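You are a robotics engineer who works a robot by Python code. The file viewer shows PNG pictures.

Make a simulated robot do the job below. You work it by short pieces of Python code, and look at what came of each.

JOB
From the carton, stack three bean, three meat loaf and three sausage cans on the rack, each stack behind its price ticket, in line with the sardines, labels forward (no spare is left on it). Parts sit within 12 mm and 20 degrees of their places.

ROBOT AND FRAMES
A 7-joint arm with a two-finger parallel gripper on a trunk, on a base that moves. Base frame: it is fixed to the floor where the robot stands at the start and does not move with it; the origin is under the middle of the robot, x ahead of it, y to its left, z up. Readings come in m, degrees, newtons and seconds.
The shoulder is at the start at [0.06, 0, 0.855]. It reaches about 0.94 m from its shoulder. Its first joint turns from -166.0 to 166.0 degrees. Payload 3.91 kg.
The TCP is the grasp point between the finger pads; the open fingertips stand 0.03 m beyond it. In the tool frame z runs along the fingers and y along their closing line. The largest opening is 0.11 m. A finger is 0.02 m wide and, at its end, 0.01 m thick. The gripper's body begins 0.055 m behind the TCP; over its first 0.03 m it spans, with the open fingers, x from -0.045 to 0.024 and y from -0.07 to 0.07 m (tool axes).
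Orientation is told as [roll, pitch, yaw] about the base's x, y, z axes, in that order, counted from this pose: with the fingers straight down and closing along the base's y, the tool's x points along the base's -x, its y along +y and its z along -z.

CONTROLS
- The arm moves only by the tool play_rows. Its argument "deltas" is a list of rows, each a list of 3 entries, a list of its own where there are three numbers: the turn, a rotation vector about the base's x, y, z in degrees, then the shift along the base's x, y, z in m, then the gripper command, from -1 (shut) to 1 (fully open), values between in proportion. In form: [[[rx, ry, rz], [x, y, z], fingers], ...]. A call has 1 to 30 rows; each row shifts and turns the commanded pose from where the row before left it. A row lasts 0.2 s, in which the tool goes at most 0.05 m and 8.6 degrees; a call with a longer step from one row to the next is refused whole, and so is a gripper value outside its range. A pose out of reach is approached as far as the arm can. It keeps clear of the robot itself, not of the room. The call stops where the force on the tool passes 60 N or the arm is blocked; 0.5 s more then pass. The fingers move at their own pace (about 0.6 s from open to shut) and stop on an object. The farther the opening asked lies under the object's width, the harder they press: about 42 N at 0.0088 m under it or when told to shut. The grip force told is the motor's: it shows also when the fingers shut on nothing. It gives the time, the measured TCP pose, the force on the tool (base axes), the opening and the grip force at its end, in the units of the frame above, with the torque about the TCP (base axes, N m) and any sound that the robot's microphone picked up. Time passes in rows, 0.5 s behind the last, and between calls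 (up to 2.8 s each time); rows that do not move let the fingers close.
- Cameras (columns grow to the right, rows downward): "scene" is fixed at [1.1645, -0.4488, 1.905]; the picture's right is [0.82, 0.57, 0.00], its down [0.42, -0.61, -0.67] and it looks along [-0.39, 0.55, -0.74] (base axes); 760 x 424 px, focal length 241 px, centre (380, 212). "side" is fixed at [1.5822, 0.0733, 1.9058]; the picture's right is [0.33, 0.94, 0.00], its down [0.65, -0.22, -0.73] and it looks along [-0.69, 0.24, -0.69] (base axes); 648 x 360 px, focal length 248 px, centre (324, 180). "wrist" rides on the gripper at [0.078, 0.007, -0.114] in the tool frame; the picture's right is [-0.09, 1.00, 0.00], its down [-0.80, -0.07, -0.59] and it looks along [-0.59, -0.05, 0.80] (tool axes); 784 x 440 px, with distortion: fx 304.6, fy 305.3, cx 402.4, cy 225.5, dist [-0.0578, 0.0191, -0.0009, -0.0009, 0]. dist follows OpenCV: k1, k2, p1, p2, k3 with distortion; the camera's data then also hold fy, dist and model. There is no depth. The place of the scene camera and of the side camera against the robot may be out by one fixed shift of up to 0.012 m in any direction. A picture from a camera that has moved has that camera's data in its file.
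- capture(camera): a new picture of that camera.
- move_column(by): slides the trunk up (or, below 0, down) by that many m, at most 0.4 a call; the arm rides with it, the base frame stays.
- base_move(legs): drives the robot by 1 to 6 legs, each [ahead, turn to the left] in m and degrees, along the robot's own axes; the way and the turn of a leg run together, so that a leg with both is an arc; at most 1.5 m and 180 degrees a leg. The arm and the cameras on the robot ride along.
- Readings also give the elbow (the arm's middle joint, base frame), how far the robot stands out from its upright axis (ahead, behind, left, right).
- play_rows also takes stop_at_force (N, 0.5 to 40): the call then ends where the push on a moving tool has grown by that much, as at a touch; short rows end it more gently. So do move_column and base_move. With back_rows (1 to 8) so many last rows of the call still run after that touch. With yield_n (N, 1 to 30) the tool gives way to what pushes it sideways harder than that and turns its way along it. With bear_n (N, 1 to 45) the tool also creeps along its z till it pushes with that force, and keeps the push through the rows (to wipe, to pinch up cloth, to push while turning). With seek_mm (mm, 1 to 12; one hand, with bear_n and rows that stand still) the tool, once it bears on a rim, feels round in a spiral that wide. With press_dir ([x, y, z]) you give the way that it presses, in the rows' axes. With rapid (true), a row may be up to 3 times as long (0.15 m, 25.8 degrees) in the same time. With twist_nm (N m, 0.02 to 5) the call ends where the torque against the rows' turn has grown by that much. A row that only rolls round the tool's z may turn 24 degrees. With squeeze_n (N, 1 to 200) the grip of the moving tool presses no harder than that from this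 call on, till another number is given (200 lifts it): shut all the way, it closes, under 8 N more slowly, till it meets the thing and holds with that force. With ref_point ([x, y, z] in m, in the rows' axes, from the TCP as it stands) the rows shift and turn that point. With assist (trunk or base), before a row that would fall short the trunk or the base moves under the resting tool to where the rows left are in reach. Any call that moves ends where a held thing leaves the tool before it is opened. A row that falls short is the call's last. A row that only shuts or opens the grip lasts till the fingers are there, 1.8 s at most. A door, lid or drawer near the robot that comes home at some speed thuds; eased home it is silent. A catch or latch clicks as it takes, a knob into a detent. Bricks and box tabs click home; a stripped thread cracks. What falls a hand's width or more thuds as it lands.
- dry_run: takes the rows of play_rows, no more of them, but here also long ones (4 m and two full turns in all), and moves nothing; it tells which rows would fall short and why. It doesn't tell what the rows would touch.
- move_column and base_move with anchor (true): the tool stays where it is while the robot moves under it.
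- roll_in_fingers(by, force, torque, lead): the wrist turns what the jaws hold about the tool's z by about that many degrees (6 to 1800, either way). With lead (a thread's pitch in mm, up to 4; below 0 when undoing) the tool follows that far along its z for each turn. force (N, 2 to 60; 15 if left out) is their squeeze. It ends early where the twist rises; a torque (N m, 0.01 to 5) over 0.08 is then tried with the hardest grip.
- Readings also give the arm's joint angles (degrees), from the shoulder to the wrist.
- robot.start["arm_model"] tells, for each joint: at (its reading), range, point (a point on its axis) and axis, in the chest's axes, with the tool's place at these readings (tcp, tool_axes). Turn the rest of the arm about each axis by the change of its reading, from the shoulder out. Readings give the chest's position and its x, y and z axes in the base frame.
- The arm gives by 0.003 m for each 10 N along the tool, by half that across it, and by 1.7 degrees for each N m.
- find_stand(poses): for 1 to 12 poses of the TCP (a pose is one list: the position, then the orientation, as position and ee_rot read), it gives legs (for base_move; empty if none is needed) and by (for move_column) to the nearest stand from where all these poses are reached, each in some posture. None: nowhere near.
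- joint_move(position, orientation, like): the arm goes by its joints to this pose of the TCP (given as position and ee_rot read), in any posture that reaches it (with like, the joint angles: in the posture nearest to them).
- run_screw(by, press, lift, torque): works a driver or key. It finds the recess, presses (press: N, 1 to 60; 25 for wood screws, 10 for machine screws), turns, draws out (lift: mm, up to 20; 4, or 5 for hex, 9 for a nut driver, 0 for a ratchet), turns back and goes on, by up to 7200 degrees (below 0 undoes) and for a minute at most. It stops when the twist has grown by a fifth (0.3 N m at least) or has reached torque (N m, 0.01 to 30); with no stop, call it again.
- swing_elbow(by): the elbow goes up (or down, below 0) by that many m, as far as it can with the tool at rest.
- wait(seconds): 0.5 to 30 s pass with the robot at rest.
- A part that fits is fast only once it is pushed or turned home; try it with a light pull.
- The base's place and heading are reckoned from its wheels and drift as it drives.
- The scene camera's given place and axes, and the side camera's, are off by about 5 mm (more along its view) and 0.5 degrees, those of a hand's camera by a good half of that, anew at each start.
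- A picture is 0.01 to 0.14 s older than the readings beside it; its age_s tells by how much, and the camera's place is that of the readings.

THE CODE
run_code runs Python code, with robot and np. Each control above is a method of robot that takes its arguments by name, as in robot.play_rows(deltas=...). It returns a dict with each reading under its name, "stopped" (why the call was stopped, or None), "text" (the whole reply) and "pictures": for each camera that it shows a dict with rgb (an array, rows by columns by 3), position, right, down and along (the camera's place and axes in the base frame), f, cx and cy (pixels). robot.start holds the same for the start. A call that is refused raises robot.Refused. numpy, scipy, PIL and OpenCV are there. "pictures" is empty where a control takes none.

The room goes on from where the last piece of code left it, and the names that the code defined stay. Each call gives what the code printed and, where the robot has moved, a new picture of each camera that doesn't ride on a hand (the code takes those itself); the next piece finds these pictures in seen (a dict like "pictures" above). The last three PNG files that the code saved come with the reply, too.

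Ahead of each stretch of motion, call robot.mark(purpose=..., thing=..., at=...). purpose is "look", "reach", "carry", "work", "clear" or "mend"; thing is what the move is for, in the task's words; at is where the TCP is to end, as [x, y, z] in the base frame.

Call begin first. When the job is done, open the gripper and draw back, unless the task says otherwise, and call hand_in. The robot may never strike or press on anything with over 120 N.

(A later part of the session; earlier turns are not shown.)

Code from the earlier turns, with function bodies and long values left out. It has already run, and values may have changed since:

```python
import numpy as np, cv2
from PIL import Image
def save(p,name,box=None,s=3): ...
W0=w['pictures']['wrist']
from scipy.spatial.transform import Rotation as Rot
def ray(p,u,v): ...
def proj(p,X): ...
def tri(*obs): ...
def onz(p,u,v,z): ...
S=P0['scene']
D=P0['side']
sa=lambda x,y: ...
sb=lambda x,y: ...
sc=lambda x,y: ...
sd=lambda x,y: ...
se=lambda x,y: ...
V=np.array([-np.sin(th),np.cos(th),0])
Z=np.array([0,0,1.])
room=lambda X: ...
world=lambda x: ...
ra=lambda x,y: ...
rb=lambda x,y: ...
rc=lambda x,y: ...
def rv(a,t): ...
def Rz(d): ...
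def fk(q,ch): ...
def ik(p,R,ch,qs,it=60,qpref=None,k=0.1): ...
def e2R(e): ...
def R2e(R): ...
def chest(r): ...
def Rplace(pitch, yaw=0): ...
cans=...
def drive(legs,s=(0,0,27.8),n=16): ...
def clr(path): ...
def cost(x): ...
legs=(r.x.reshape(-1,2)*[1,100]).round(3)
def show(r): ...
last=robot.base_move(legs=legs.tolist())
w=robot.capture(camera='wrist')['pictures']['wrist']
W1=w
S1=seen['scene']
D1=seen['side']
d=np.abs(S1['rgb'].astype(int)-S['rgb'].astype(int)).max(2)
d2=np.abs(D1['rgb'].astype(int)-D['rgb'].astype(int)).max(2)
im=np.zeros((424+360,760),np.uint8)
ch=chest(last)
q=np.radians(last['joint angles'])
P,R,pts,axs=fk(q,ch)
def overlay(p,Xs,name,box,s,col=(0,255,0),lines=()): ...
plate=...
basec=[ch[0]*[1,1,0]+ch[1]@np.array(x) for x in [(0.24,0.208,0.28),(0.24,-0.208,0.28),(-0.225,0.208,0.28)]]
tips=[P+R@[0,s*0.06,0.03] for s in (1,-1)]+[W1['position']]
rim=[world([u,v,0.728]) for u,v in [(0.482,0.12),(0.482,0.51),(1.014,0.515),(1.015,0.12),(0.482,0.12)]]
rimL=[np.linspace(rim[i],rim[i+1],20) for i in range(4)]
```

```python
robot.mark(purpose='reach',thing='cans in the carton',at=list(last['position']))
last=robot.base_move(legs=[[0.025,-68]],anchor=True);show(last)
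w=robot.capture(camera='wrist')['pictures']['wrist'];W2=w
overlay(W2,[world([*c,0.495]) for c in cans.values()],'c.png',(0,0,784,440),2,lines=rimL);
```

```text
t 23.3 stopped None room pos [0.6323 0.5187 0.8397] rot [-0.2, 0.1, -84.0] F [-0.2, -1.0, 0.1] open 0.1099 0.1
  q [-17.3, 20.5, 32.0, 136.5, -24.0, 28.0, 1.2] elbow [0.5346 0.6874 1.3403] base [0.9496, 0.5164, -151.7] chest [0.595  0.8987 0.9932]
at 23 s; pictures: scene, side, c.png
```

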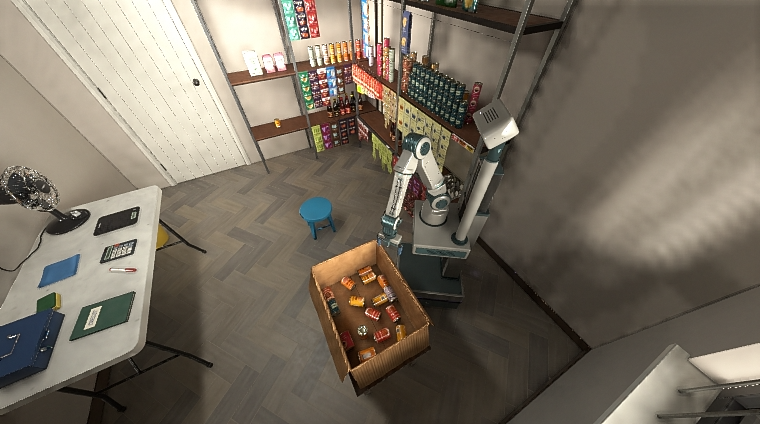

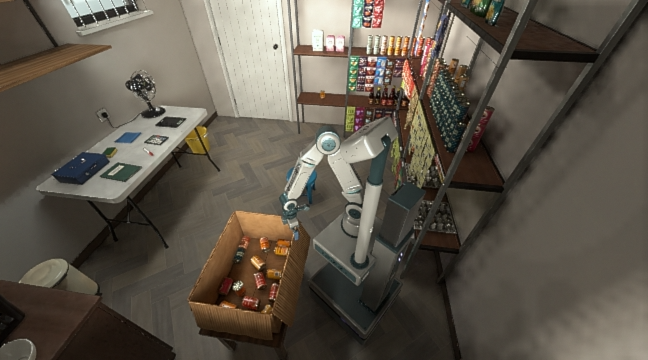

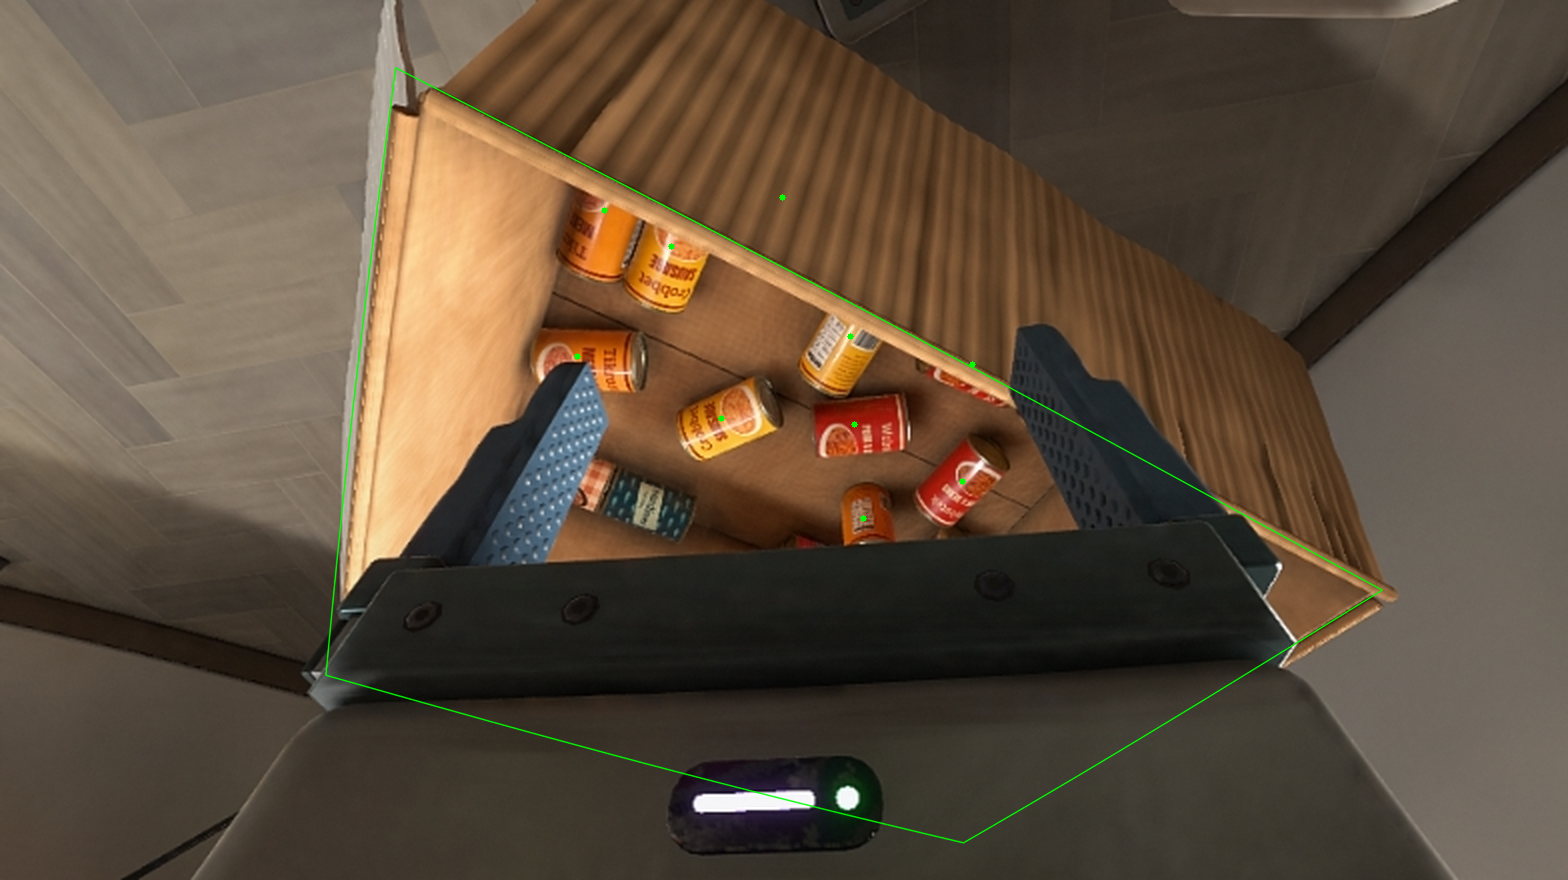

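```python
from scipy.optimize import least_squares
from scipy.ndimage import map_coordinates, gaussian_filter
def frame(a):
    a=np.array(a,float);a/=np.linalg.norm(a)
    ref=Z if abs(a[2])<0.8 else -V
    e1=ref-a*(ref@a);e1/=np.linalg.norm(e1);return a,e1,np.cross(a,e1)
def outline(cam,c,a,r,L,nr=24,ns=14):
    # returns 3D contour points, tangents, and tags
    a,e1,e2=frame(a);o=cam['position']-c;h=o@a;d=np.hypot(o@e1,o@e2);t0=np.arctan2(o@e2,o@e1);b=np.arccos(min(r/d,1))
    n=lambda t:np.outer(np.cos(t),e1)+np.outer(np.sin(t),e2)
    out=[]
    for s in (1,-1):
        l=np.linspace(-0.42,0.42,ns)*L
        out.append((c+r*n(np.full(ns,t0+s*b))+np.outer(l,a),np.tile(a,(ns,1))))
    for s in (1,-1):
        if s*h>L/2: t=t0+np.pi+np.linspace(-1,1,nr)*(np.pi-b)
        else: t=t0+np.linspace(-1,1,nr)*b*0.92
        out.append((c+r*n(t)+s*L/2*a,n(t+np.pi/2)))
    return out
def canlines(cam,c,a,r,L):
    o=outline(cam,c,a,r,L,nr=30);return [x[0] for x in o]
def unwrap(cam,c,a,r,L,W=360,H=170):
    a,e1,e2=frame(a);t=np.radians(np.linspace(-180,180,W,endpoint=False));l=np.linspace(0.5,-0.5,H)*L
    N=np.outer(np.cos(t),e1)+np.outer(np.sin(t),e2)
    X=c+r*N[None]+l[:,None,None]*a
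    vd=cam['position']-X;cs=(vd*N[None]).sum(2)/np.linalg.norm(vd,axis=2)
    uv=proj(cam,X.reshape(-1,3)).reshape(H,W,2).astype(np.float32)
    im=cv2.remap(cam['rgb'],uv[...,0],uv[...,1],cv2.INTER_CUBIC)
    im[cs<0.12]=0
    return im,cs
def lying(u,v,z,ang): return world([u,v,z]),world([np.cos(np.radians(ang)),np.sin(np.radians(ang)),0])
cb=lambda x,y:(W1,250+x/5-.4,80+y/5-.4)
# silhouette corner clicks (top end pair, bottom end pair)
clk={'y1':[(458,640),(528,758),(655,545),(712,670)],'red1':[(1020,585),(1030,725),(800,615),(808,745)],'red3':[(1055,830),(1140,912),(1190,685),(1280,775)],'sard':[(312,785),(272,890),(505,850),(470,955)]}
for n,k in clk.items():
    for z in (0.49,):
        X=[room(onz(*cb(*a),z)) for a in k];t=(X[0]+X[1])/2;b=(X[2]+X[3])/2
        print(n,(t+b)/2,'L',np.linalg.norm(t-b),'ang',np.degrees(np.arctan2(*(t-b)[1::-1])),'w',np.linalg.norm(X[0]-X[1]))
C={'y1':[0.673,0.285,0.49,-120],'red1':[0.783,0.335,0.49,33],'red3':[0.90,0.331,0.49,-95]}
L=[]
for n,x in C.items(): L+=canlines(W1,*lying(*x),0.0265,0.085)
overlay(W1,[],'a.png',(250,80,540,290),5,lines=L);
```

```text
y1 [0.6759 0.2811 0.49  ] L 0.08319272612009417 ang -123.1940504442576 w 0.05809758541539319
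red1 [0.7854 0.3321 0.49  ] L 0.08210745898846009 ang 35.611606684593966 w 0.06268074915937853
red3 [0.9072 0.3237 0.49  ] L 0.08410552267716101 ang -93.35495880881304 w 0.06113010094958163
sard [0.6477 0.146  0.49  ] L 0.08337606694960067 ang -177.27361020147364 w 0.061838664071315864
at 23 s; pictures: a.png
```

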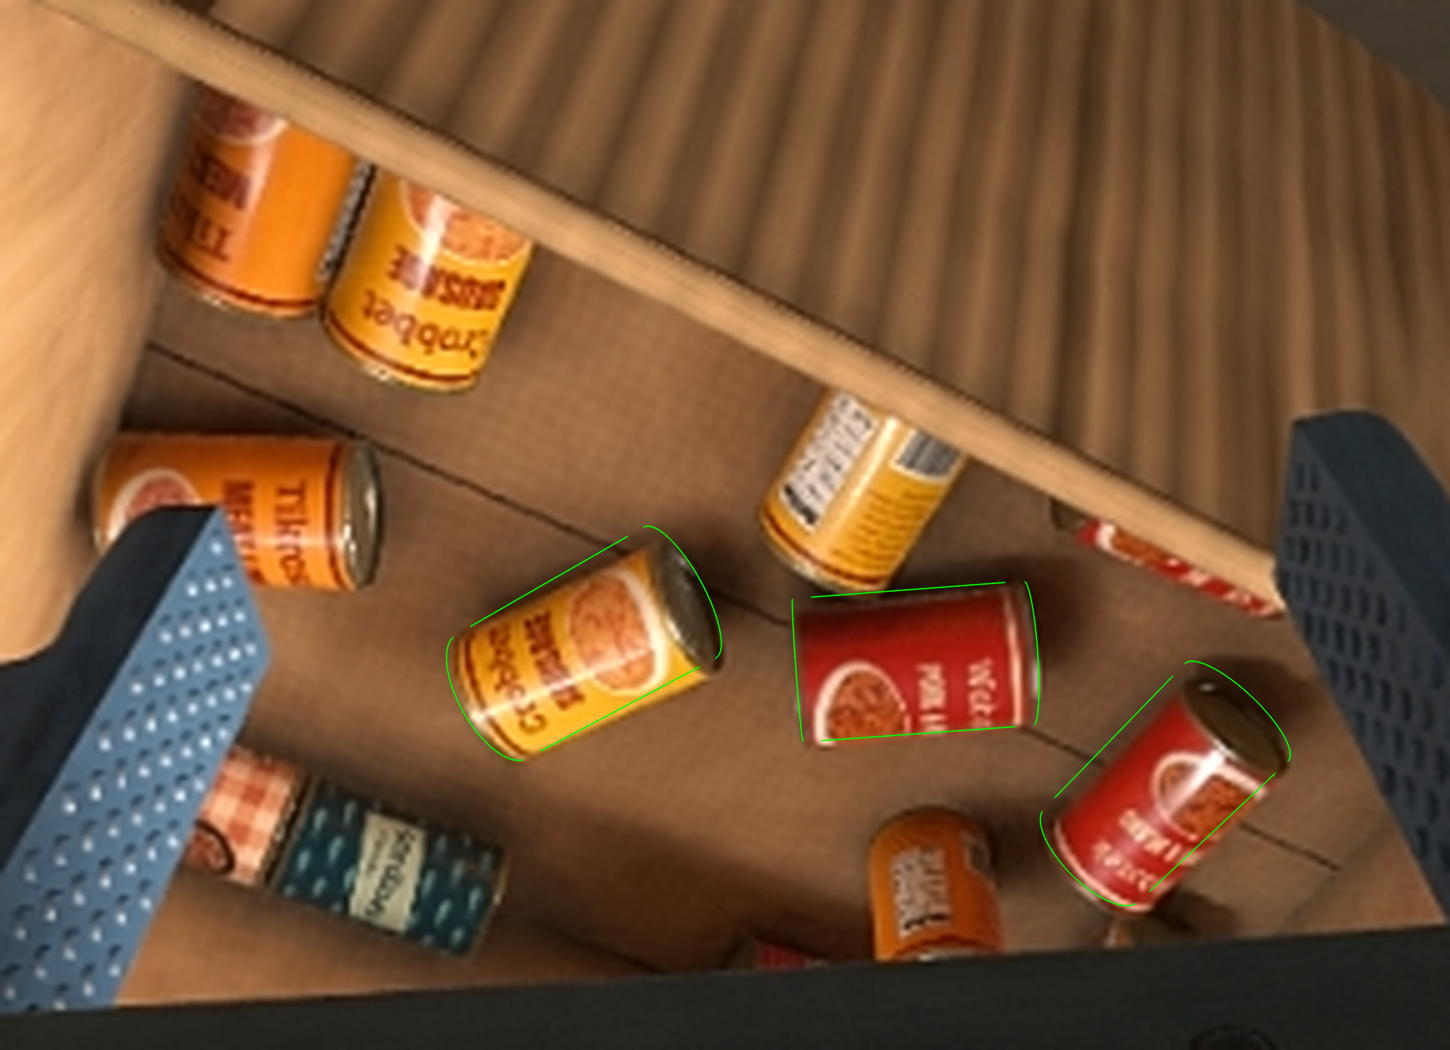

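```python
RC,LC=0.0265,0.085
def prep(cam,sig=0.7):
    if 'lab' not in cam:
        lab=cv2.cvtColor(cam['rgb'].astype(np.float32)/255,cv2.COLOR_RGB2Lab)
        cam['lab']=np.stack([gaussian_filter(lab[...,k],sig) for k in range(3)],2)
    return cam['lab']
def edgepts(cam,pts,tan,rng,mask=None,wts=(1,0.7,0.7)):
    lab=prep(cam);uv=proj(cam,pts);t=proj(cam,pts+tan*1e-4)-uv;t/=np.linalg.norm(t,axis=1)[:,None]+1e-12
    n=np.stack([-t[:,1],t[:,0]],1);s=np.arange(-rng-1,rng+1.01,0.25)
    G=0
    smp=uv[:,None]+s[None,:,None]*n[:,None]
    for k in range(3):
        pr=np.mean([map_coordinates(lab[...,k],[smp[...,1]+o*t[:,1:2],smp[...,0]+o*t[:,0:1]],order=1,mode='nearest') for o in (-1,0,1)],0)
        G=G+(wts[k]*(pr[:,8:]-pr[:,:-8]))**2
    G=np.sqrt(G);ss=s[4:-4];i=(G*np.exp(-0.5*(ss/(rng*0.9))**2)).argmax(1);g=G[np.arange(len(i)),i]
    e=uv+ss[i][:,None]*n;w=np.clip(g/12,0,1)
    H,W=lab.shape[:2];ok=(e[:,0]>2)&(e[:,0]<W-3)&(e[:,1]>2)&(e[:,1]<H-3)
    if mask is not None: ok&=mask(uv)
    return e,n,w*ok
def fitcan(cams,f,x0,rngs=(4,3,2,1.5),masks=None,prior=None,parts=(0,1,2,3)):
    x=np.array(x0,float)
    for rng in rngs:
        E=[]
        for j,cam in enumerate(cams):
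            o=outline(cam,*f(x));E.append([edgepts(cam,*o[k],rng,masks[j] if masks else None) for k in parts])
        def res(y):
            R=[]
            for cam,Ej in zip(cams,E):
                o=outline(cam,*f(y))
                for k,(e,n,w) in zip(parts,Ej): R.append(w*((proj(cam,o[k][0])-e)*n).sum(1))
            if prior is not None:R.append((y-x0)/prior)
            return np.concatenate(R)
        s=least_squares(res,x,loss='soft_l1',f_scale=0.5,x_scale='jac');x=s.x
    return x,np.sqrt(np.mean(s.fun**2))
ZF=0.49
def lab_strip(items,name):
    rows=[]
    for n,cam,c,a in items:
        im,cs=unwrap(cam,c,a,RC,LC,W=720,H=240)
        im=im.copy()
        for d in range(-180,180,10): cv2.line(im,((d+180)*2,0),((d+180)*2,14 if d%30==0 else 6),(0,255,255) if d else (0,255,0),1)
        for d in range(-150,180,30): cv2.putText(im,str(d),((d+180)*2-10,236),0,0.35,(0,255,255),1)
        cv2.putText(im,n,(5,120),0,0.7,(255,255,255),2);rows.append(im)
    if len(rows)%2:rows.append(rows[0]*0)
    Image.fromarray(np.vstack([np.hstack(rows[i:i+2]) for i in range(0,len(rows),2)])).save(name)
C={'y1':[0.676,0.281,-123],'red1':[0.785,0.332,35],'red3':[0.907,0.324,-93],'o1':[.541,.279,35],'y3':[.577,.41,-90],'o2':[.522,.412,-90],'y2':[.732,.405,-87]}
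L=[];it=[]
for n,x in C.items():
    mk=lambda uv:(uv[:,1]>80+(uv[:,0]-250)*0.475-2)&~((uv[:,0]<304)&(uv[:,1]>179)&(uv[:,0]>272))
    x,e=fitcan([W1],lambda x:(*lying(x[0],x[1],ZF,x[2]),RC,LC),x,masks=[mk],prior=np.array([.01,.01,5]));C[n]=x;print(n,x,e)
    c,a=lying(x[0],x[1],ZF,x[2]);L+=canlines(W1,c,a,RC,LC);it.append((n,W1,c,a))
overlay(W1,[],'a.png',(250,80,540,290),5,lines=L);lab_strip(it,'b.png')
```

```text
y1 [   0.6765    0.2837 -123.8475] 0.42258426003890515
red1 [ 0.7845  0.3347 33.2822] 0.6227473082329352
red3 [  0.9059   0.3292 -92.5038] 0.4285621900347701
o1 [ 0.5422  0.2786 27.9232] 0.37049846496064365
y3 [  0.5737   0.4137 -89.2868] 0.28885798430930715
o2 [  0.5176   0.4122 -91.7676] 0.2448708585176971
y2 [  0.7298   0.4054 -88.0902] 0.27517062082777904
at 23 s; pictures: a.png, b.png
```

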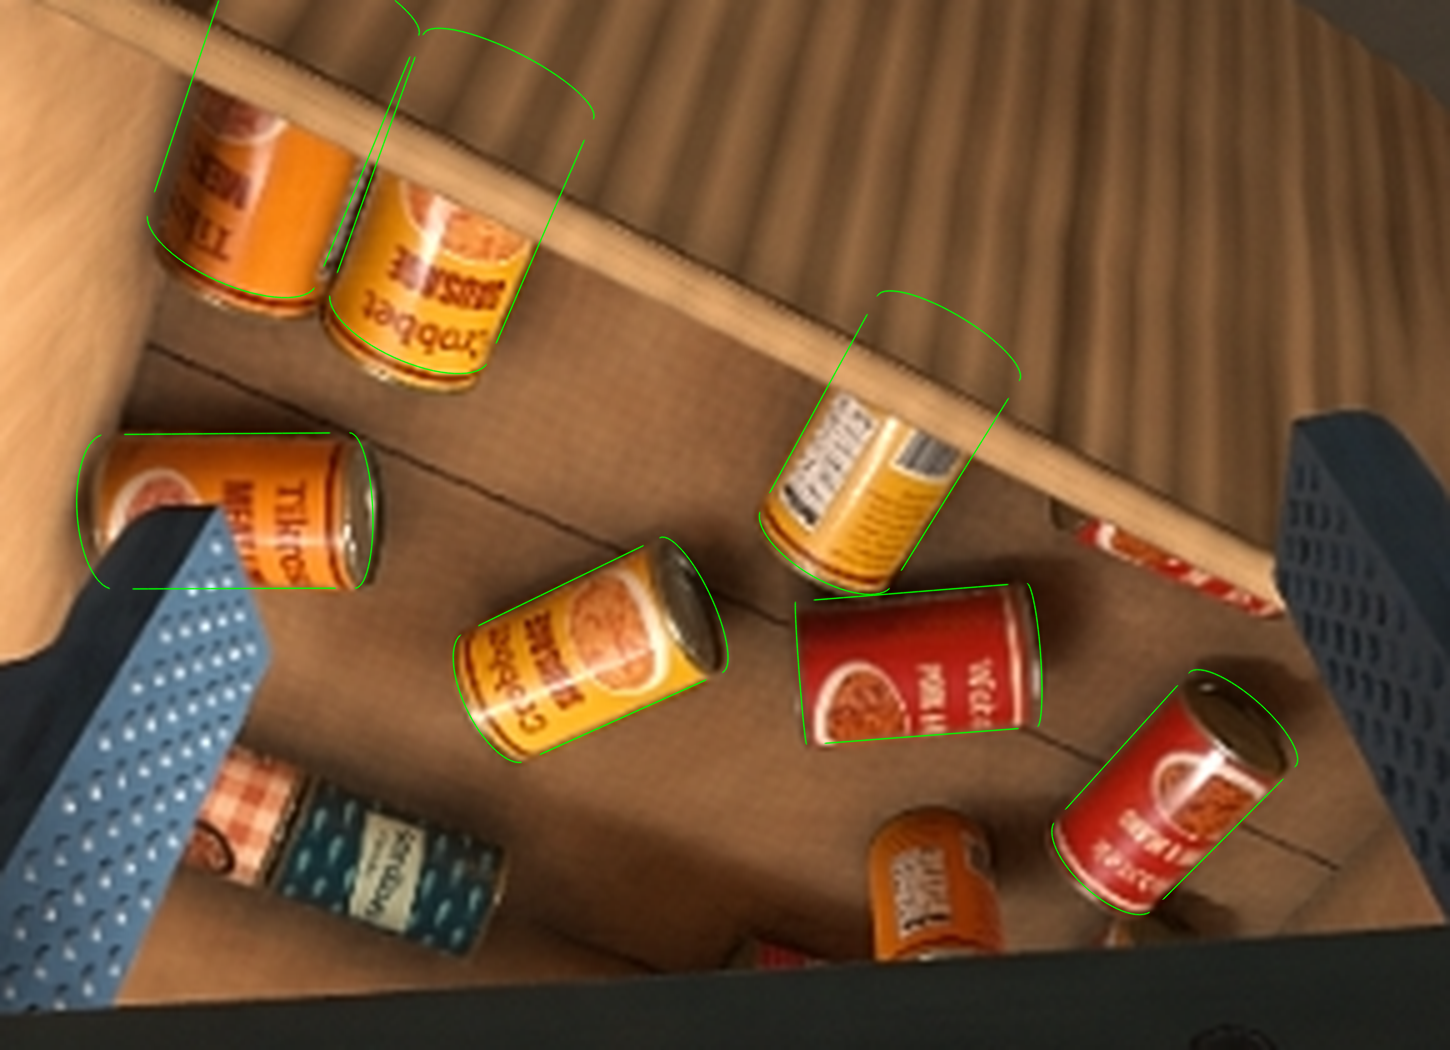

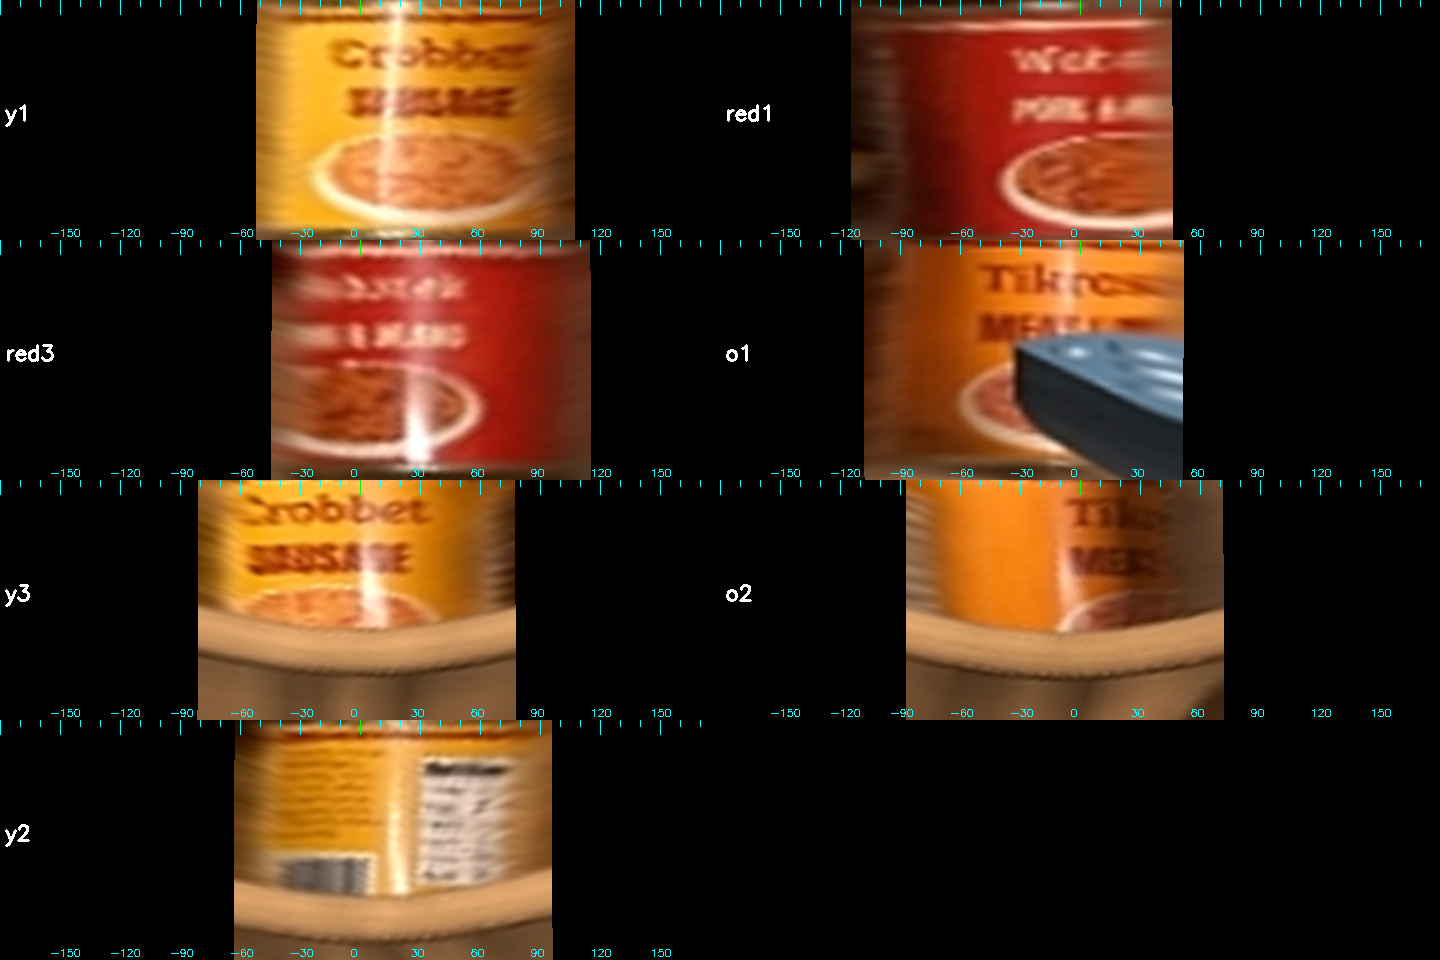

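```python
def pose(r): return np.array(r['position']),e2R(r['ee_rot'])
def toolcam(cam,P,R):
    c=dict(cam);c['position']=R.T@(cam['position']-P)
    for k in ('right','down','along'):c[k]=R.T@cam[k]
    return c
TC=toolcam(W0,*pose(robot.start));print({k:TC[k] for k in ('position','right','down','along')})
def onpl(c,u,v,ax,val):
    o,d=ray(c,u/2-.25,v/2-.25);return o+d*(val-o[ax])/d[ax]
for n,pp in [('L',[(587,362),(555,365),(527,405),(520,420),(492,428),(445,495),(402,556),(470,562)]),('R',[(1018,328),(1052,325),(1082,362),(1092,378),(1120,381),(1170,445),(1228,513),(1145,522)])]:
    print(n,np.array([onpl(TC,*p,0,0.01) for p in pp]))
print('tip far corner',onpl(TC,606,420,2,0.03),onpl(TC,1010,395,2,0.03))
for p in [(390,572),(1210,522),(375,560),(1243,514),(340,608),(1281,566)]: print('rail front',p,onpl(TC,*p,2,-0.055),onpl(TC,*p,0,0.015))
for p in [(310,693),(1293,640),(330,708),(1285,668),(195,878),(1455,878)]: print('body',p,onpl(TC,*p,0,0.024),onpl(TC,*p,0,0.03))
S2=seen['scene'];D2=seen['side']
P,R=pose(last)
def boxl(P,R,lo,hi):
    c=np.array([[x,y,z] for x in (lo[0],hi[0]) for y in (lo[1],hi[1]) for z in (lo[2],hi[2])])@R.T+P
    return [c[[i,j]] for i in range(8) for j in range(i+1,8) if bin(i^j).count('1')==1]
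a=np.hstack([overlay(D1,[],None,(272,185,322,245),14),overlay(S1,[],None,(368,205,418,265),14)])
b=np.hstack([overlay(D,[],None,(195,155,245,215),14),overlay(S,[],None,(255,230,305,290),14)])
Image.fromarray(a).save('a.png');Image.fromarray(b).save('b.png')
```

```text
{'position': array([ 0.0793,  0.0069, -0.1156]), 'right': array([-0.0854,  0.9964,  0.0003]), 'down': array([-0.8022, -0.0686, -0.5931]), 'along': array([-0.5909, -0.051 ,  0.8052])}
L [[ 0.01   -0.056   0.0245]
 [ 0.01   -0.0645  0.0243]
 [ 0.01   -0.0647  0.0047]
 [ 0.01   -0.0639 -0.0017]
 [ 0.01   -0.0695 -0.0042]
 [ 0.01   -0.0691 -0.0273]
 [ 0.01   -0.069  -0.0435]
 [ 0.01   -0.0554 -0.0458]]
R [[ 0.01    0.0545  0.0248]
 [ 0.01    0.0632  0.0251]
 [ 0.01    0.0635  0.0055]
 [ 0.01    0.0631 -0.0017]
 [ 0.01    0.0683 -0.0037]
 [ 0.01    0.0679 -0.027 ]
 [ 0.01    0.0684 -0.0455]
 [ 0.01    0.0548 -0.0462]]
tip far corner [-0.0115 -0.0585  0.03  ] [-0.0129  0.0564  0.03  ]
rail front (390, 572) [ 0.0179 -0.0604 -0.055 ] [ 0.015  -0.0636 -0.0521]
rail front (1210, 522) [ 0.0179  0.058  -0.055 ] [ 0.015   0.0604 -0.0521]
rail front (375, 560) [ 0.0205 -0.0614 -0.055 ] [ 0.015  -0.0679 -0.0493]
rail front (1243, 514) [ 0.019   0.0622 -0.055 ] [ 0.015   0.0659 -0.051 ]
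rail front (340, 608) [ 0.0105 -0.0729 -0.055 ] [ 0.015  -0.0676 -0.059 ]
rail front (1281, 566) [ 0.0077  0.0719 -0.055 ] [ 0.015   0.0652 -0.0612]
body (310, 693) [ 0.024 -0.053 -0.079] [ 0.03   -0.0465 -0.083 ]
body (1293, 640) [ 0.024   0.0523 -0.0786] [ 0.03    0.0474 -0.0826]
body (330, 708) [ 0.024  -0.0493 -0.0809] [ 0.03   -0.0432 -0.0847]
body (1285, 668) [ 0.024   0.0496 -0.0817] [ 0.03    0.0449 -0.0853]
body (195, 878) [ 0.024  -0.0512 -0.0967] [ 0.03   -0.0449 -0.0988]
body (1455, 878) [ 0.024   0.0508 -0.0995] [ 0.03    0.0461 -0.1013]
at 23 s; pictures: a.png, b.png
```

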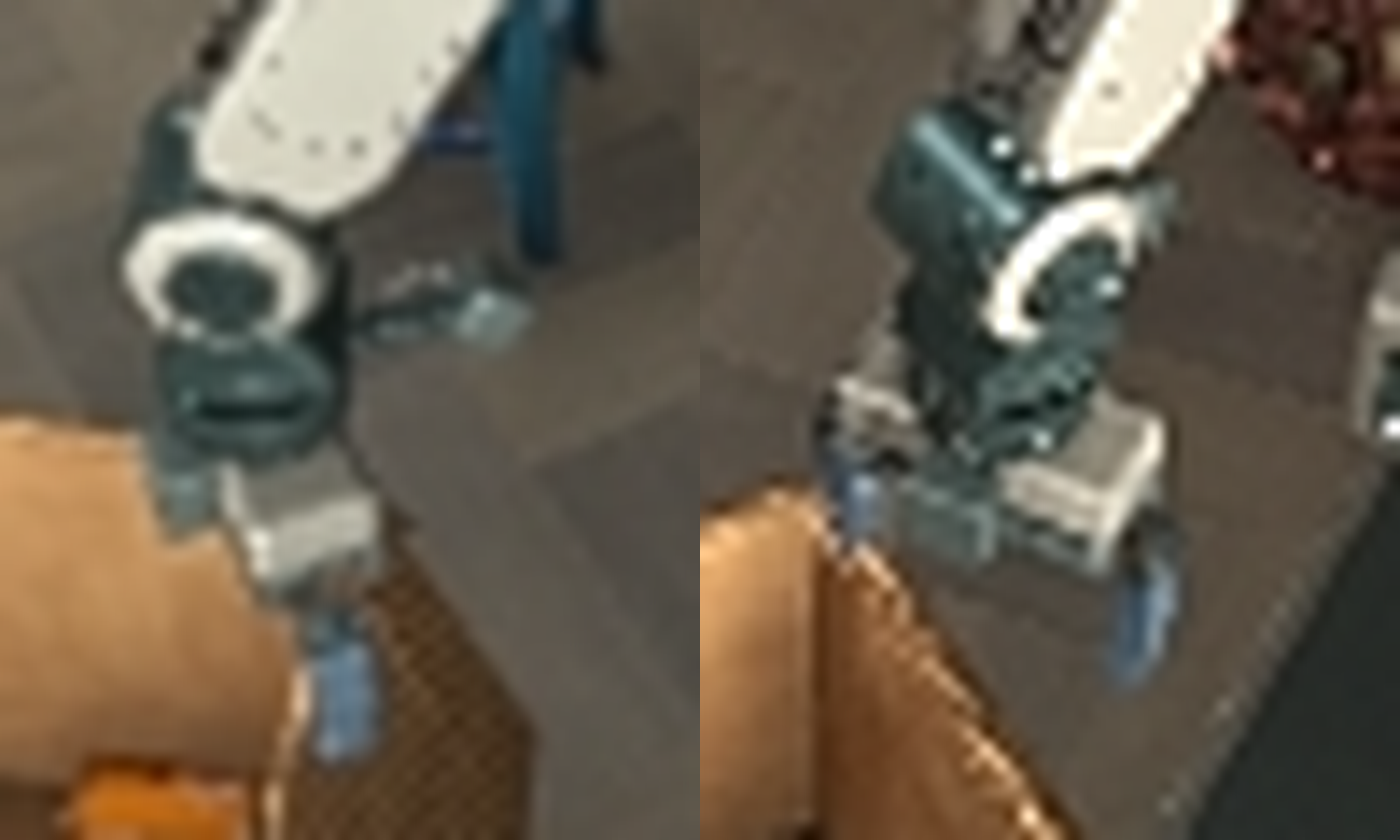

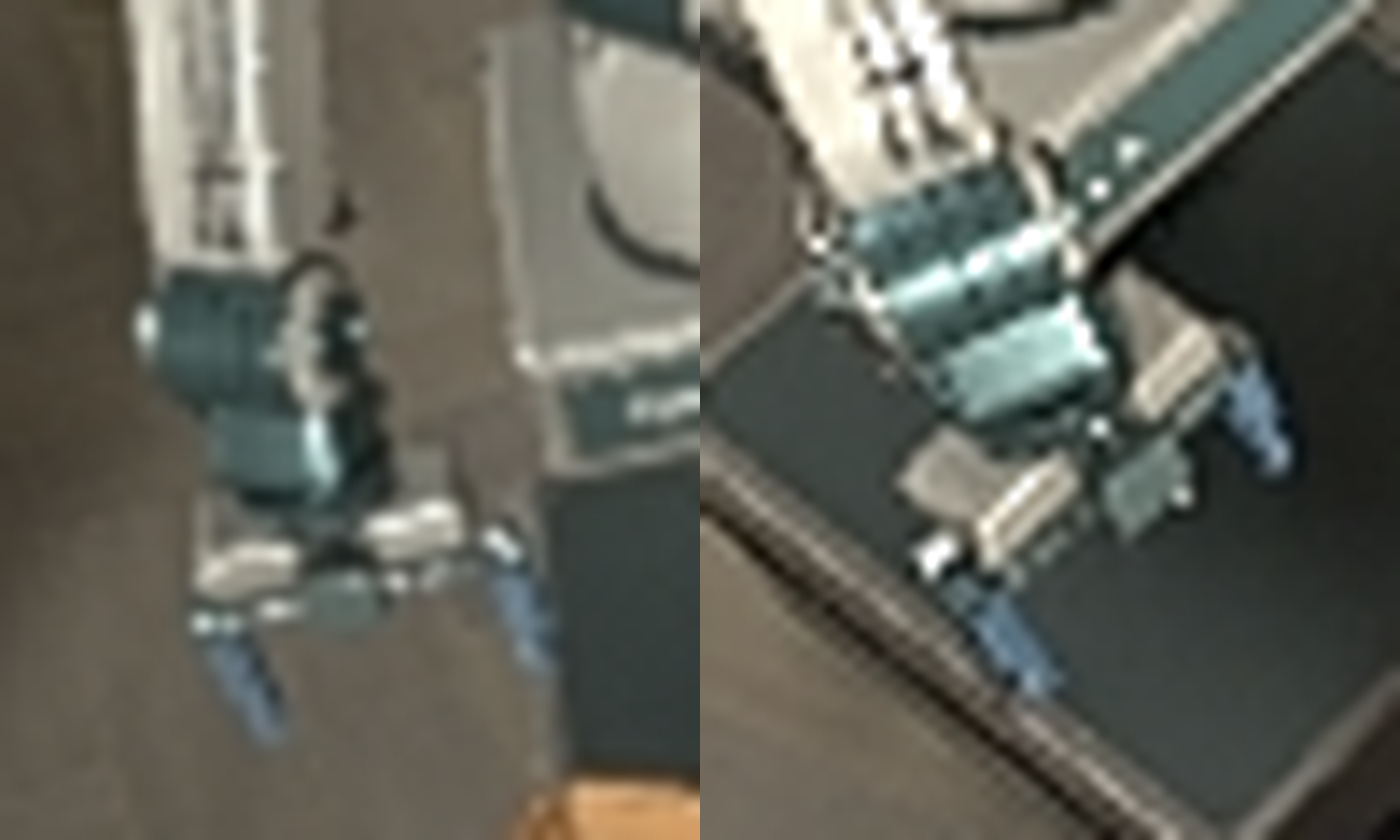

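```python
from scipy.interpolate import CubicSpline, PchipInterpolator
def gval(o): return float(np.clip(o/0.055-1,-1,1))
def boxpts(lo,hi,st=0.006):
    ax=[np.linspace(l,h,max(2,int(np.ceil((h-l)/st))+1)) for l,h in zip(lo,hi)]
    G=np.stack(np.meshgrid(*ax,indexing='ij'),-1).reshape(-1,3)
    return G[(np.isclose(G,lo)|np.isclose(G,hi)).any(1)]
def cylpts(r,z0,z1,n=24,st=0.012):
    t=np.linspace(0,2*np.pi,n,endpoint=False);return np.array([[r*np.cos(a),r*np.sin(a),z] for a in t for z in np.linspace(z0,z1,int(abs(z1-z0)/st)+2)])
BODY={'rail':boxpts((-0.024,-0.062,-0.108),(0.024,0.062,-0.055),0.008),'box':boxpts((-0.045,-0.022,-0.105),(-0.024,0.022,-0.058),0.008),
      'cam':np.vstack([boxpts((0.068,-0.012,-0.142),(0.102,0.026,-0.106),0.01),boxpts((0.03,-0.004,-0.135),(0.07,0.016,-0.112),0.01)]),'j7':cylpts(0.043,-0.108,-0.175)}
def handpts(o):
    f=np.vstack([boxpts((-0.01,o/2,-0.003),(0.01,o/2+0.01,0.03),0.005),boxpts((-0.01,o/2,-0.055),(0.01,o/2+0.0145,-0.003),0.006)])
    return dict(BODY,fing=np.vstack([f,f*[1,-1,1]]))
def sd_box(X,lo,hi):
    c=(np.array(lo)+hi)/2;h=(np.array(hi)-lo)/2;d=np.abs(X-c)-h
    return np.linalg.norm(np.maximum(d,0),axis=1)+np.minimum(d.max(1),0)
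def sd_cyl(X,c,a,r,L):
    d=X-c;h=d@a;d=np.stack([np.linalg.norm(d-np.outer(h,a),axis=1)-r,np.abs(h)-L/2],1)
    return np.linalg.norm(np.maximum(d,0),axis=1)+np.minimum(d.max(1),0)
FLOOR=0.4635
# obstacles in room axes
OB={'floor':('b',(0.43,0.09,0.3),(1.08,0.545,FLOOR)),'w-u':('b',(0.40,0.11,0.45),(0.492,0.515,0.735)),'w+u':('b',(1.008,0.11,0.45),(1.08,0.515,0.735)),
    'w-v':('b',(0.48,0.05,0.45),(1.02,0.122,0.735)),'w+v':('b',(0.48,0.499,0.45),(1.02,0.59,0.735)),
    'shelf':('b',(-1.5,1.262,1.02),(0.39,1.58,1.06)),'upper':('b',(-1.5,1.262,1.60),(0.39,1.58,1.67)),'post':('b',(0.362,1.258,0),(0.397,1.295,2.2)),
    'sardines':('b',(-0.6,1.31,1.06),(0.135,1.56,1.33)),'sachets':('b',(-0.6,1.245,0.6),(0.14,1.27,1.06)),'wire':('b',(-0.6,1.26,1.50),(0.38,1.28,1.60))}
def setcan(n,u,v,ang): OB[n]=('c',np.array([u,v,FLOOR+RC]),np.array([np.cos(np.radians(ang)),np.sin(np.radians(ang)),0]),RC,LC)
for n,x in C.items(): setcan(n,*x)
setcan('o2',0.519,0.406,-90);setcan('y3',0.574,0.407,-89);setcan('o1',.546,.281,28)
setcan('red2',0.837,0.437,0);setcan('o3',0.625,0.472,0);setcan('lav',0.712,0.475,0);setcan('y4',0.95,0.44,25);setcan('o5',0.965,0.22,-90);setcan('sard',.648,.149,0);setcan('chk',.56,.149,0);setcan('pink',.835,.152,0)
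OB['oU']=('c',np.array([0.847,0.243,FLOOR+LC/2]),Z,RC,LC)
def sdf(X,o): return sd_box(X,o[1],o[2]) if o[0]=='b' else sd_cyl(X,*o[1:])
def armsph(q,ch):
    P,R,p,ax=fk(q,ch)
    out=[(p[5]+ax[5]*s,0.046) for s in (-0.025,0,0.025)]+[(p[3]+ax[3]*s,0.065) for s in (-0.03,0.03)]
    out+=[(p[5]+(p[4]-p[5])*t,0.052) for t in np.linspace(0.15,1,7)]+[((p[3]+p[4])/2,0.06)]+[(p[1]+(p[3]-p[1])*t,0.065) for t in np.linspace(0.3,0.9,4)]
    return np.array([o[0] for o in out]),np.array([o[1] for o in out])
CANP=np.vstack([cylpts(RC,-LC/2,LC/2,24,0.011)])
def clearance(P,R,o,q=None,ch=None,skip=(),held=None):
    H=handpts(o);out={}
    G={k:room(x@R.T+P) for k,x in H.items()}
    if held is not None:
        a,e1,e2=frame(R@held[1]);G['can']=room(CANP@np.stack([e1,e2,a])+P+R@held[0])
    if q is not None: c,rad=armsph(q,ch);c=room(c)
    Pr=room(P)[None]
    for n,ob in OB.items():
        if n in skip: continue
        if sdf(Pr,ob)[0]<0.26:
            for k,X in G.items(): out[(n,k)]=sdf(X,ob).min()
        if q is not None: out[(n,'arm')]=(sdf(c,ob)-rad).min()
    return out
def worst(d,n=6): return [(k[0]+'/'+k[1],round(float(v)*1000)) for k,v in sorted(d.items(),key=lambda kv:kv[1])[:n]]
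def Rgrasp(a,pitch,alpha):
    a,e1,e2=frame(a);b=e1*np.cos(np.radians(alpha))+e2*np.sin(np.radians(alpha));p=np.radians(pitch)
    z=-(b*np.cos(p)+a*np.sin(p));x=a*np.cos(p)-b*np.sin(p)
    return np.stack([x,np.cross(z,x),z],1)
def resample(Ps,Rs,Os,vmax=0.047,wmax=8.1,ease=2.0,nmin=2,endv=0.25,startv=0.35):
    # dense path -> rows with eased start and end
    Ps=np.array(Ps);RR=Rot.from_matrix(np.array(Rs));vm=np.broadcast_to(vmax,(len(Ps),))[1:]
    ds=np.maximum(np.linalg.norm(np.diff(Ps,axis=0),axis=1)/vm,np.degrees((RR[1:]*RR[:-1].inv()).magnitude())/wmax)+1e-9
    s=np.r_[0,np.cumsum(ds)]
    for N in range(nmin,200):
        i=np.arange(N);w=np.minimum(1,np.minimum(startv+(1-startv)*i/ease,endv+(1-endv)*(N-1-i)/ease))
        if w.sum()>=s[-1]:break
    k=np.interp(np.r_[0,np.cumsum(w)]/w.sum()*s[-1],s,np.arange(len(s)))
    from scipy.spatial.transform import Slerp
    k=np.clip(k,0,len(s)-1);Rk=Slerp(np.arange(len(s)),RR)(k).as_matrix()
    Pk=np.stack([np.interp(k,np.arange(len(s)),Ps[:,j]) for j in range(3)],1)
    return list(zip(Pk,Rk,np.interp(k,np.arange(len(s)),Os)))
def torows(K,grip=None):
    return [[np.degrees(Rot.from_matrix(b[1]@a[1].T).as_rotvec()).tolist(),(b[0]-a[0]).tolist(),gval(b[2]) if grip is None else grip] for a,b in zip(K[:-1],K[1:])]
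def line(P0_,R0_,P1,R1,o0,o1,n=60,turn=None):
    t=np.linspace(0,1,n);w=Rot.from_matrix(R1@R0_.T).as_rotvec()
    return [P0_+(P1-P0_)*x for x in t],[Rot.from_rotvec(w*x).as_matrix()@R0_ for x in t],list(o0+(o1-o0)*t)
def simulate(K,r=None,skip=(),held=None,q=None,ch=None,verbose=True,qpref=None):
    r=r or last;q=np.radians(r['joint angles']) if q is None else q;ch=ch or chest(r);W={};Q=[];em=0
    for i,(P,R,o) in enumerate(K):
        q,e=ik(P,R,ch,q,it=30);Q.append(q);em=max(em,e)
        for k,v in clearance(P,R,o,q,ch,skip,held).items(): W[k]=min(W.get(k,9),v)
    Q=np.degrees(Q)
    if verbose: print('rows',len(K)-1,'ik err',round(em,4),'q end',Q[-1].round(),'max step',np.abs(np.diff(Q,axis=0)).max(0).round(),'\n   clear',worst(W,8))
    return Q
def grasp_pose(x,pitch,alpha,up=0.008,deep=0.013,zc=None):
    c,a=lying(x[0],x[1],FLOOR+RC if zc is None else zc,x[2]);R=Rgrasp(a,pitch,alpha)
    return c+a*up-R[:,2]*deep,R
Pg,Rg=grasp_pose(C['red3'],12,0)
ch2=(chest(last)[0]-[0,0,0.07],chest(last)[1])
print(worst(clearance(Pg,Rg,0.07,skip=('red3',))))
P,R=pose(last)
Pa=world([0.895,0.315,0.85])
K=resample(*line(P,R,Pa,Rg,0.11,0.07));Q=simulate(K)
print(robot.dry_run(deltas=torows(K))['text'])
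K2=resample(*line(Pa-[0,0,0.07],Rg,Pg,Rg,0.07,0.07));Q2=simulate(K2,q=np.radians(Q[-1]),ch=ch2,skip=('red3',))
```

```text
[('floor/fing', 8), ('oU/rail', 17), ('red1/fing', 25), ('oU/fing', 31), ('o5/rail', 40), ('w+u/rail', 40)]
rows 20 ik err 0.0 q end [ -38.   70.   61.   61.  -47.   83. -123.] max step [3. 3. 2. 6. 1. 4. 9.] 
   clear [('w+v/fing', 74), ('w+u/fing', 108), ('w-u/fing', 110), ('w+v/rail', 159), ('w+v/box', 163), ('w+u/rail', 172), ('w-u/rail', 177), ('w+u/box', 199)]
every row is in reach
rows 9 ik err 0.0 q end [ -47.   96.   53.   45.  -56.   67. -129.] max step [2. 4. 1. 4. 2. 3. 2.] 
   clear [('floor/fing', 8), ('oU/rail', 17), ('red1/fing', 25), ('oU/fing', 31), ('o5/rail', 40), ('w+v/arm', 40), ('w+u/rail', 40), ('o5/fing', 40)]
at 23 s; pictures: scene, side
```

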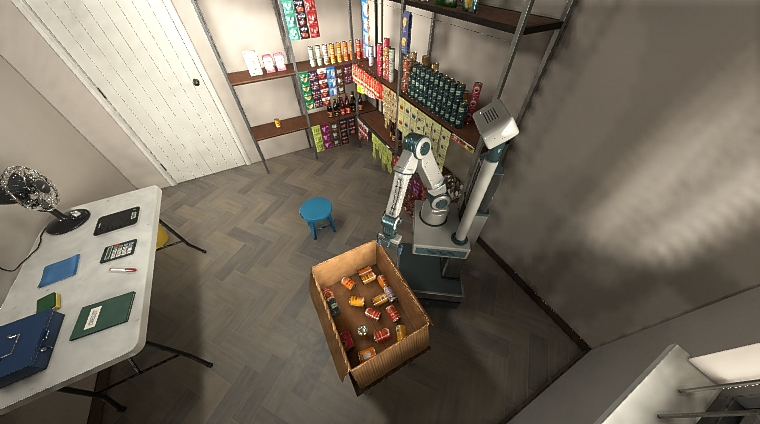

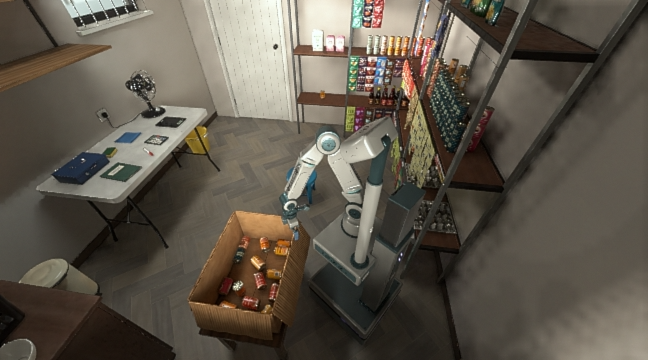

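```python
def play(K,grip=None,**kw):
    global last
    rows=torows(K,grip)
    for i in range(0,len(rows),30):
        last=robot.play_rows(deltas=rows[i:i+30],**kw)
        if last['stopped']:break
    show(last);P,R=pose(last)
    print('  err mm',(room(P-K[-1][0])*1000).round(1),'deg',np.degrees(Rot.from_matrix(R@K[-1][1].T).magnitude()).round(2))
    return last
PICS=[]
def snap():
    w=robot.capture(camera='wrist')['pictures']['wrist'];w['P'],w['R']=pose(last);w['o']=last['opening'];PICS.append(w);print('pic',len(PICS)-1);return w
robot.mark(purpose='reach',thing='bean can',at=Pg.tolist())
play(K)
w=snap();save(w,'c.png',None,2)
```

```text
t 28.1 stopped None room pos [0.8958 0.3148 0.8508] rot [-0.1, -11.9, 59.7] F [-0.6, 0.4, -0.4] open 0.0701 0.2
  q [-38.8, 68.7, 59.6, 61.2, -45.6, 82.6, -123.5] elbow [0.6221 0.4909 1.1128] base [0.9496, 0.5164, -151.6] chest [0.595  0.8987 0.9932]
  > joints allow a turn about the tool's z of: [330.0, -50.0]
  err mm [ 0.8 -0.2  0.8] deg 0.14
pic 0
at 28 s; pictures: scene, side, c.png
```

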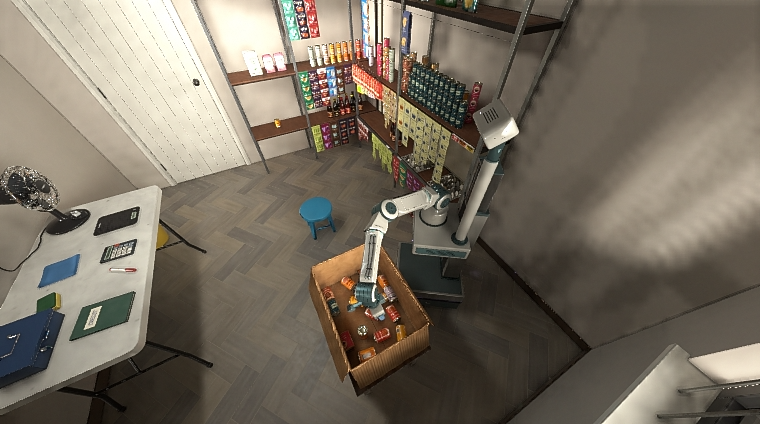

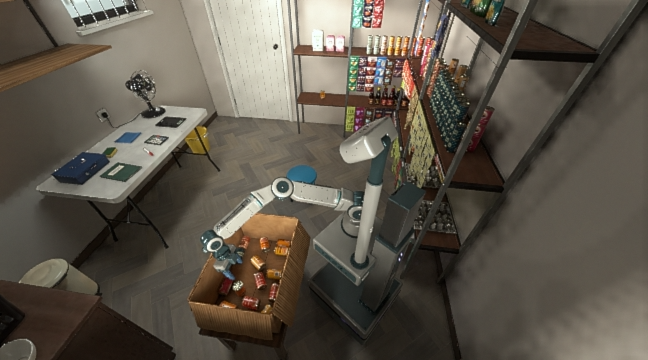

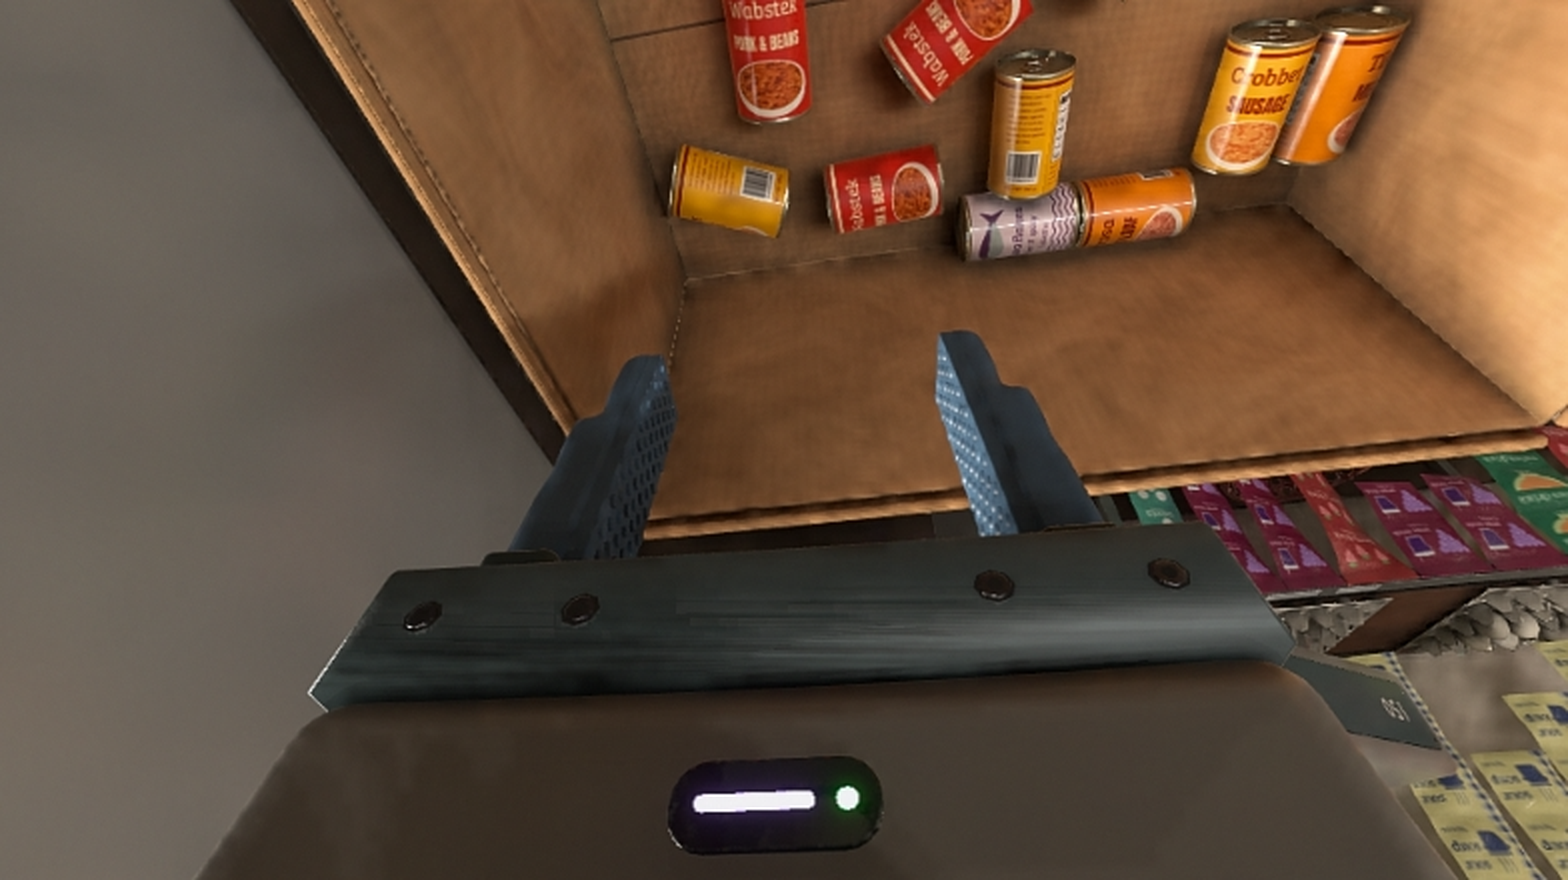

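```python
W2['P'],W2['R'],W2['o']=None,None,0.11
w0=PICS[0]
mk2=lambda uv:(uv[:,1]>80+(uv[:,0]-247)*0.485-1)&~((uv[:,0]<304)&(uv[:,1]>179)&(uv[:,0]>268))
init={'red1':(.7845,.3347,33),'red3':(.906,.329,-92),'y2':(.73,.405,-88),'y3':(.574,.407,-89),'o2':(.519,.406,-90)}
for n,x in init.items():
    xa,e=fitcan([W2],lambda x:(*lying(x[0],x[1],0.49,x[2]),RC,LC),x,masks=[mk2],prior=np.array([.01,.01,5]))
    xb,e2=fitcan([w0],lambda x:(*lying(x[0],x[1],0.49,x[2]),RC,LC),x,prior=np.array([.01,.01,5]))
    xx,e3=fitcan([W2,w0],lambda x:(*lying(x[0],x[1],x[3],x[2]),x[4],x[5]),[*(xa+xb)/2,0.49,RC,LC],masks=[mk2,None],prior=np.array([.01,.01,5,.01,.003,.005]))
    print(n,xa,xb,xx,round(e3,2));C[n]=xb
cc=lambda x,y:(w0,x/2-.25,y/2-.25)
for n,t,b in [('red2',(830,200),(940,180)),('y4',(680,180),(785,202)),('o3',(1082,213),(1190,200)),('lav',(965,228),(1078,215))]:
    t=room(onz(*cc(*t),0.495));b=room(onz(*cc(*b),0.495));x=[*((t+b)/2)[:2],np.degrees(np.arctan2(*(t-b)[1::-1]))]
    C[n],e=fitcan([w0],lambda x:(*lying(x[0],x[1],0.49,x[2]),RC,LC),x,prior=np.array([.01,.01,5]));print(n,C[n],e)
L=[];it=[]
for n in ['red1','red3','red2','y2','y3','y4','o2','o3']:
    c,a=lying(C[n][0],C[n][1],0.49,C[n][2]);L+=canlines(w0,c,a,RC,LC);it.append((n,w0,c,a))
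overlay(w0,[],'a.png',(320,0,720,160),4,lines=L);lab_strip(it,'b.png')
print('floor corners',room(onz(*cc(688,280),FLOOR)),room(onz(*cc(1288,204),FLOOR)),room(onz(*cc(612,42),FLOOR)))
print('rim',room(onz(*cc(650,522),0.728)),room(onz(*cc(1540,428),0.728)),room(onz(*cc(310,10),0.728)),room(onz(*cc(570,415),0.728)))
```

```text
red1 [ 0.7859  0.3367 33.6941] [ 0.7871  0.3279 36.1523] [ 0.7884  0.3319 37.099   0.4833  0.0259  0.0782] 0.37
red3 [  0.9069   0.3325 -92.2638] [  0.9067   0.3224 -87.8634] [  0.9131   0.3255 -92.9392   0.4816   0.0247   0.0829] 0.32
y2 [  0.7305   0.4072 -87.4575] [  0.7293   0.4054 -89.104 ] [  0.7321   0.4043 -90.5562   0.4905   0.0242   0.0815] 0.31
y3 [  0.5753   0.4077 -89.2485] [  0.5794   0.4025 -91.3581] [  0.576    0.406  -90.306    0.4802   0.026    0.0857] 0.4
o2 [  0.5173   0.4063 -91.3224] [  0.5191   0.4049 -89.4985] [  0.5159   0.4056 -90.016    0.4856   0.0262   0.0834] 0.26
red2 [0.8461 0.4371 3.3836] 0.46757403340989745
y4 [  0.9626   0.4226 -22.7024] 0.5660224568437113
o3 [0.642  0.4759 0.8007] 0.445475687377333
lav [0.7362 0.4762 3.999 ] 0.5143462399454999
floor corners [1.0215 0.5094 0.4635] [0.4975 0.504  0.4635] [1.0231 0.3184 0.4635]
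rim [1.016 0.512 0.728] [0.5025 0.5032 0.728 ] [1.034  0.2412 0.728 ] [1.0264 0.4161 0.728 ]
at 28 s; pictures: a.png, b.png
```

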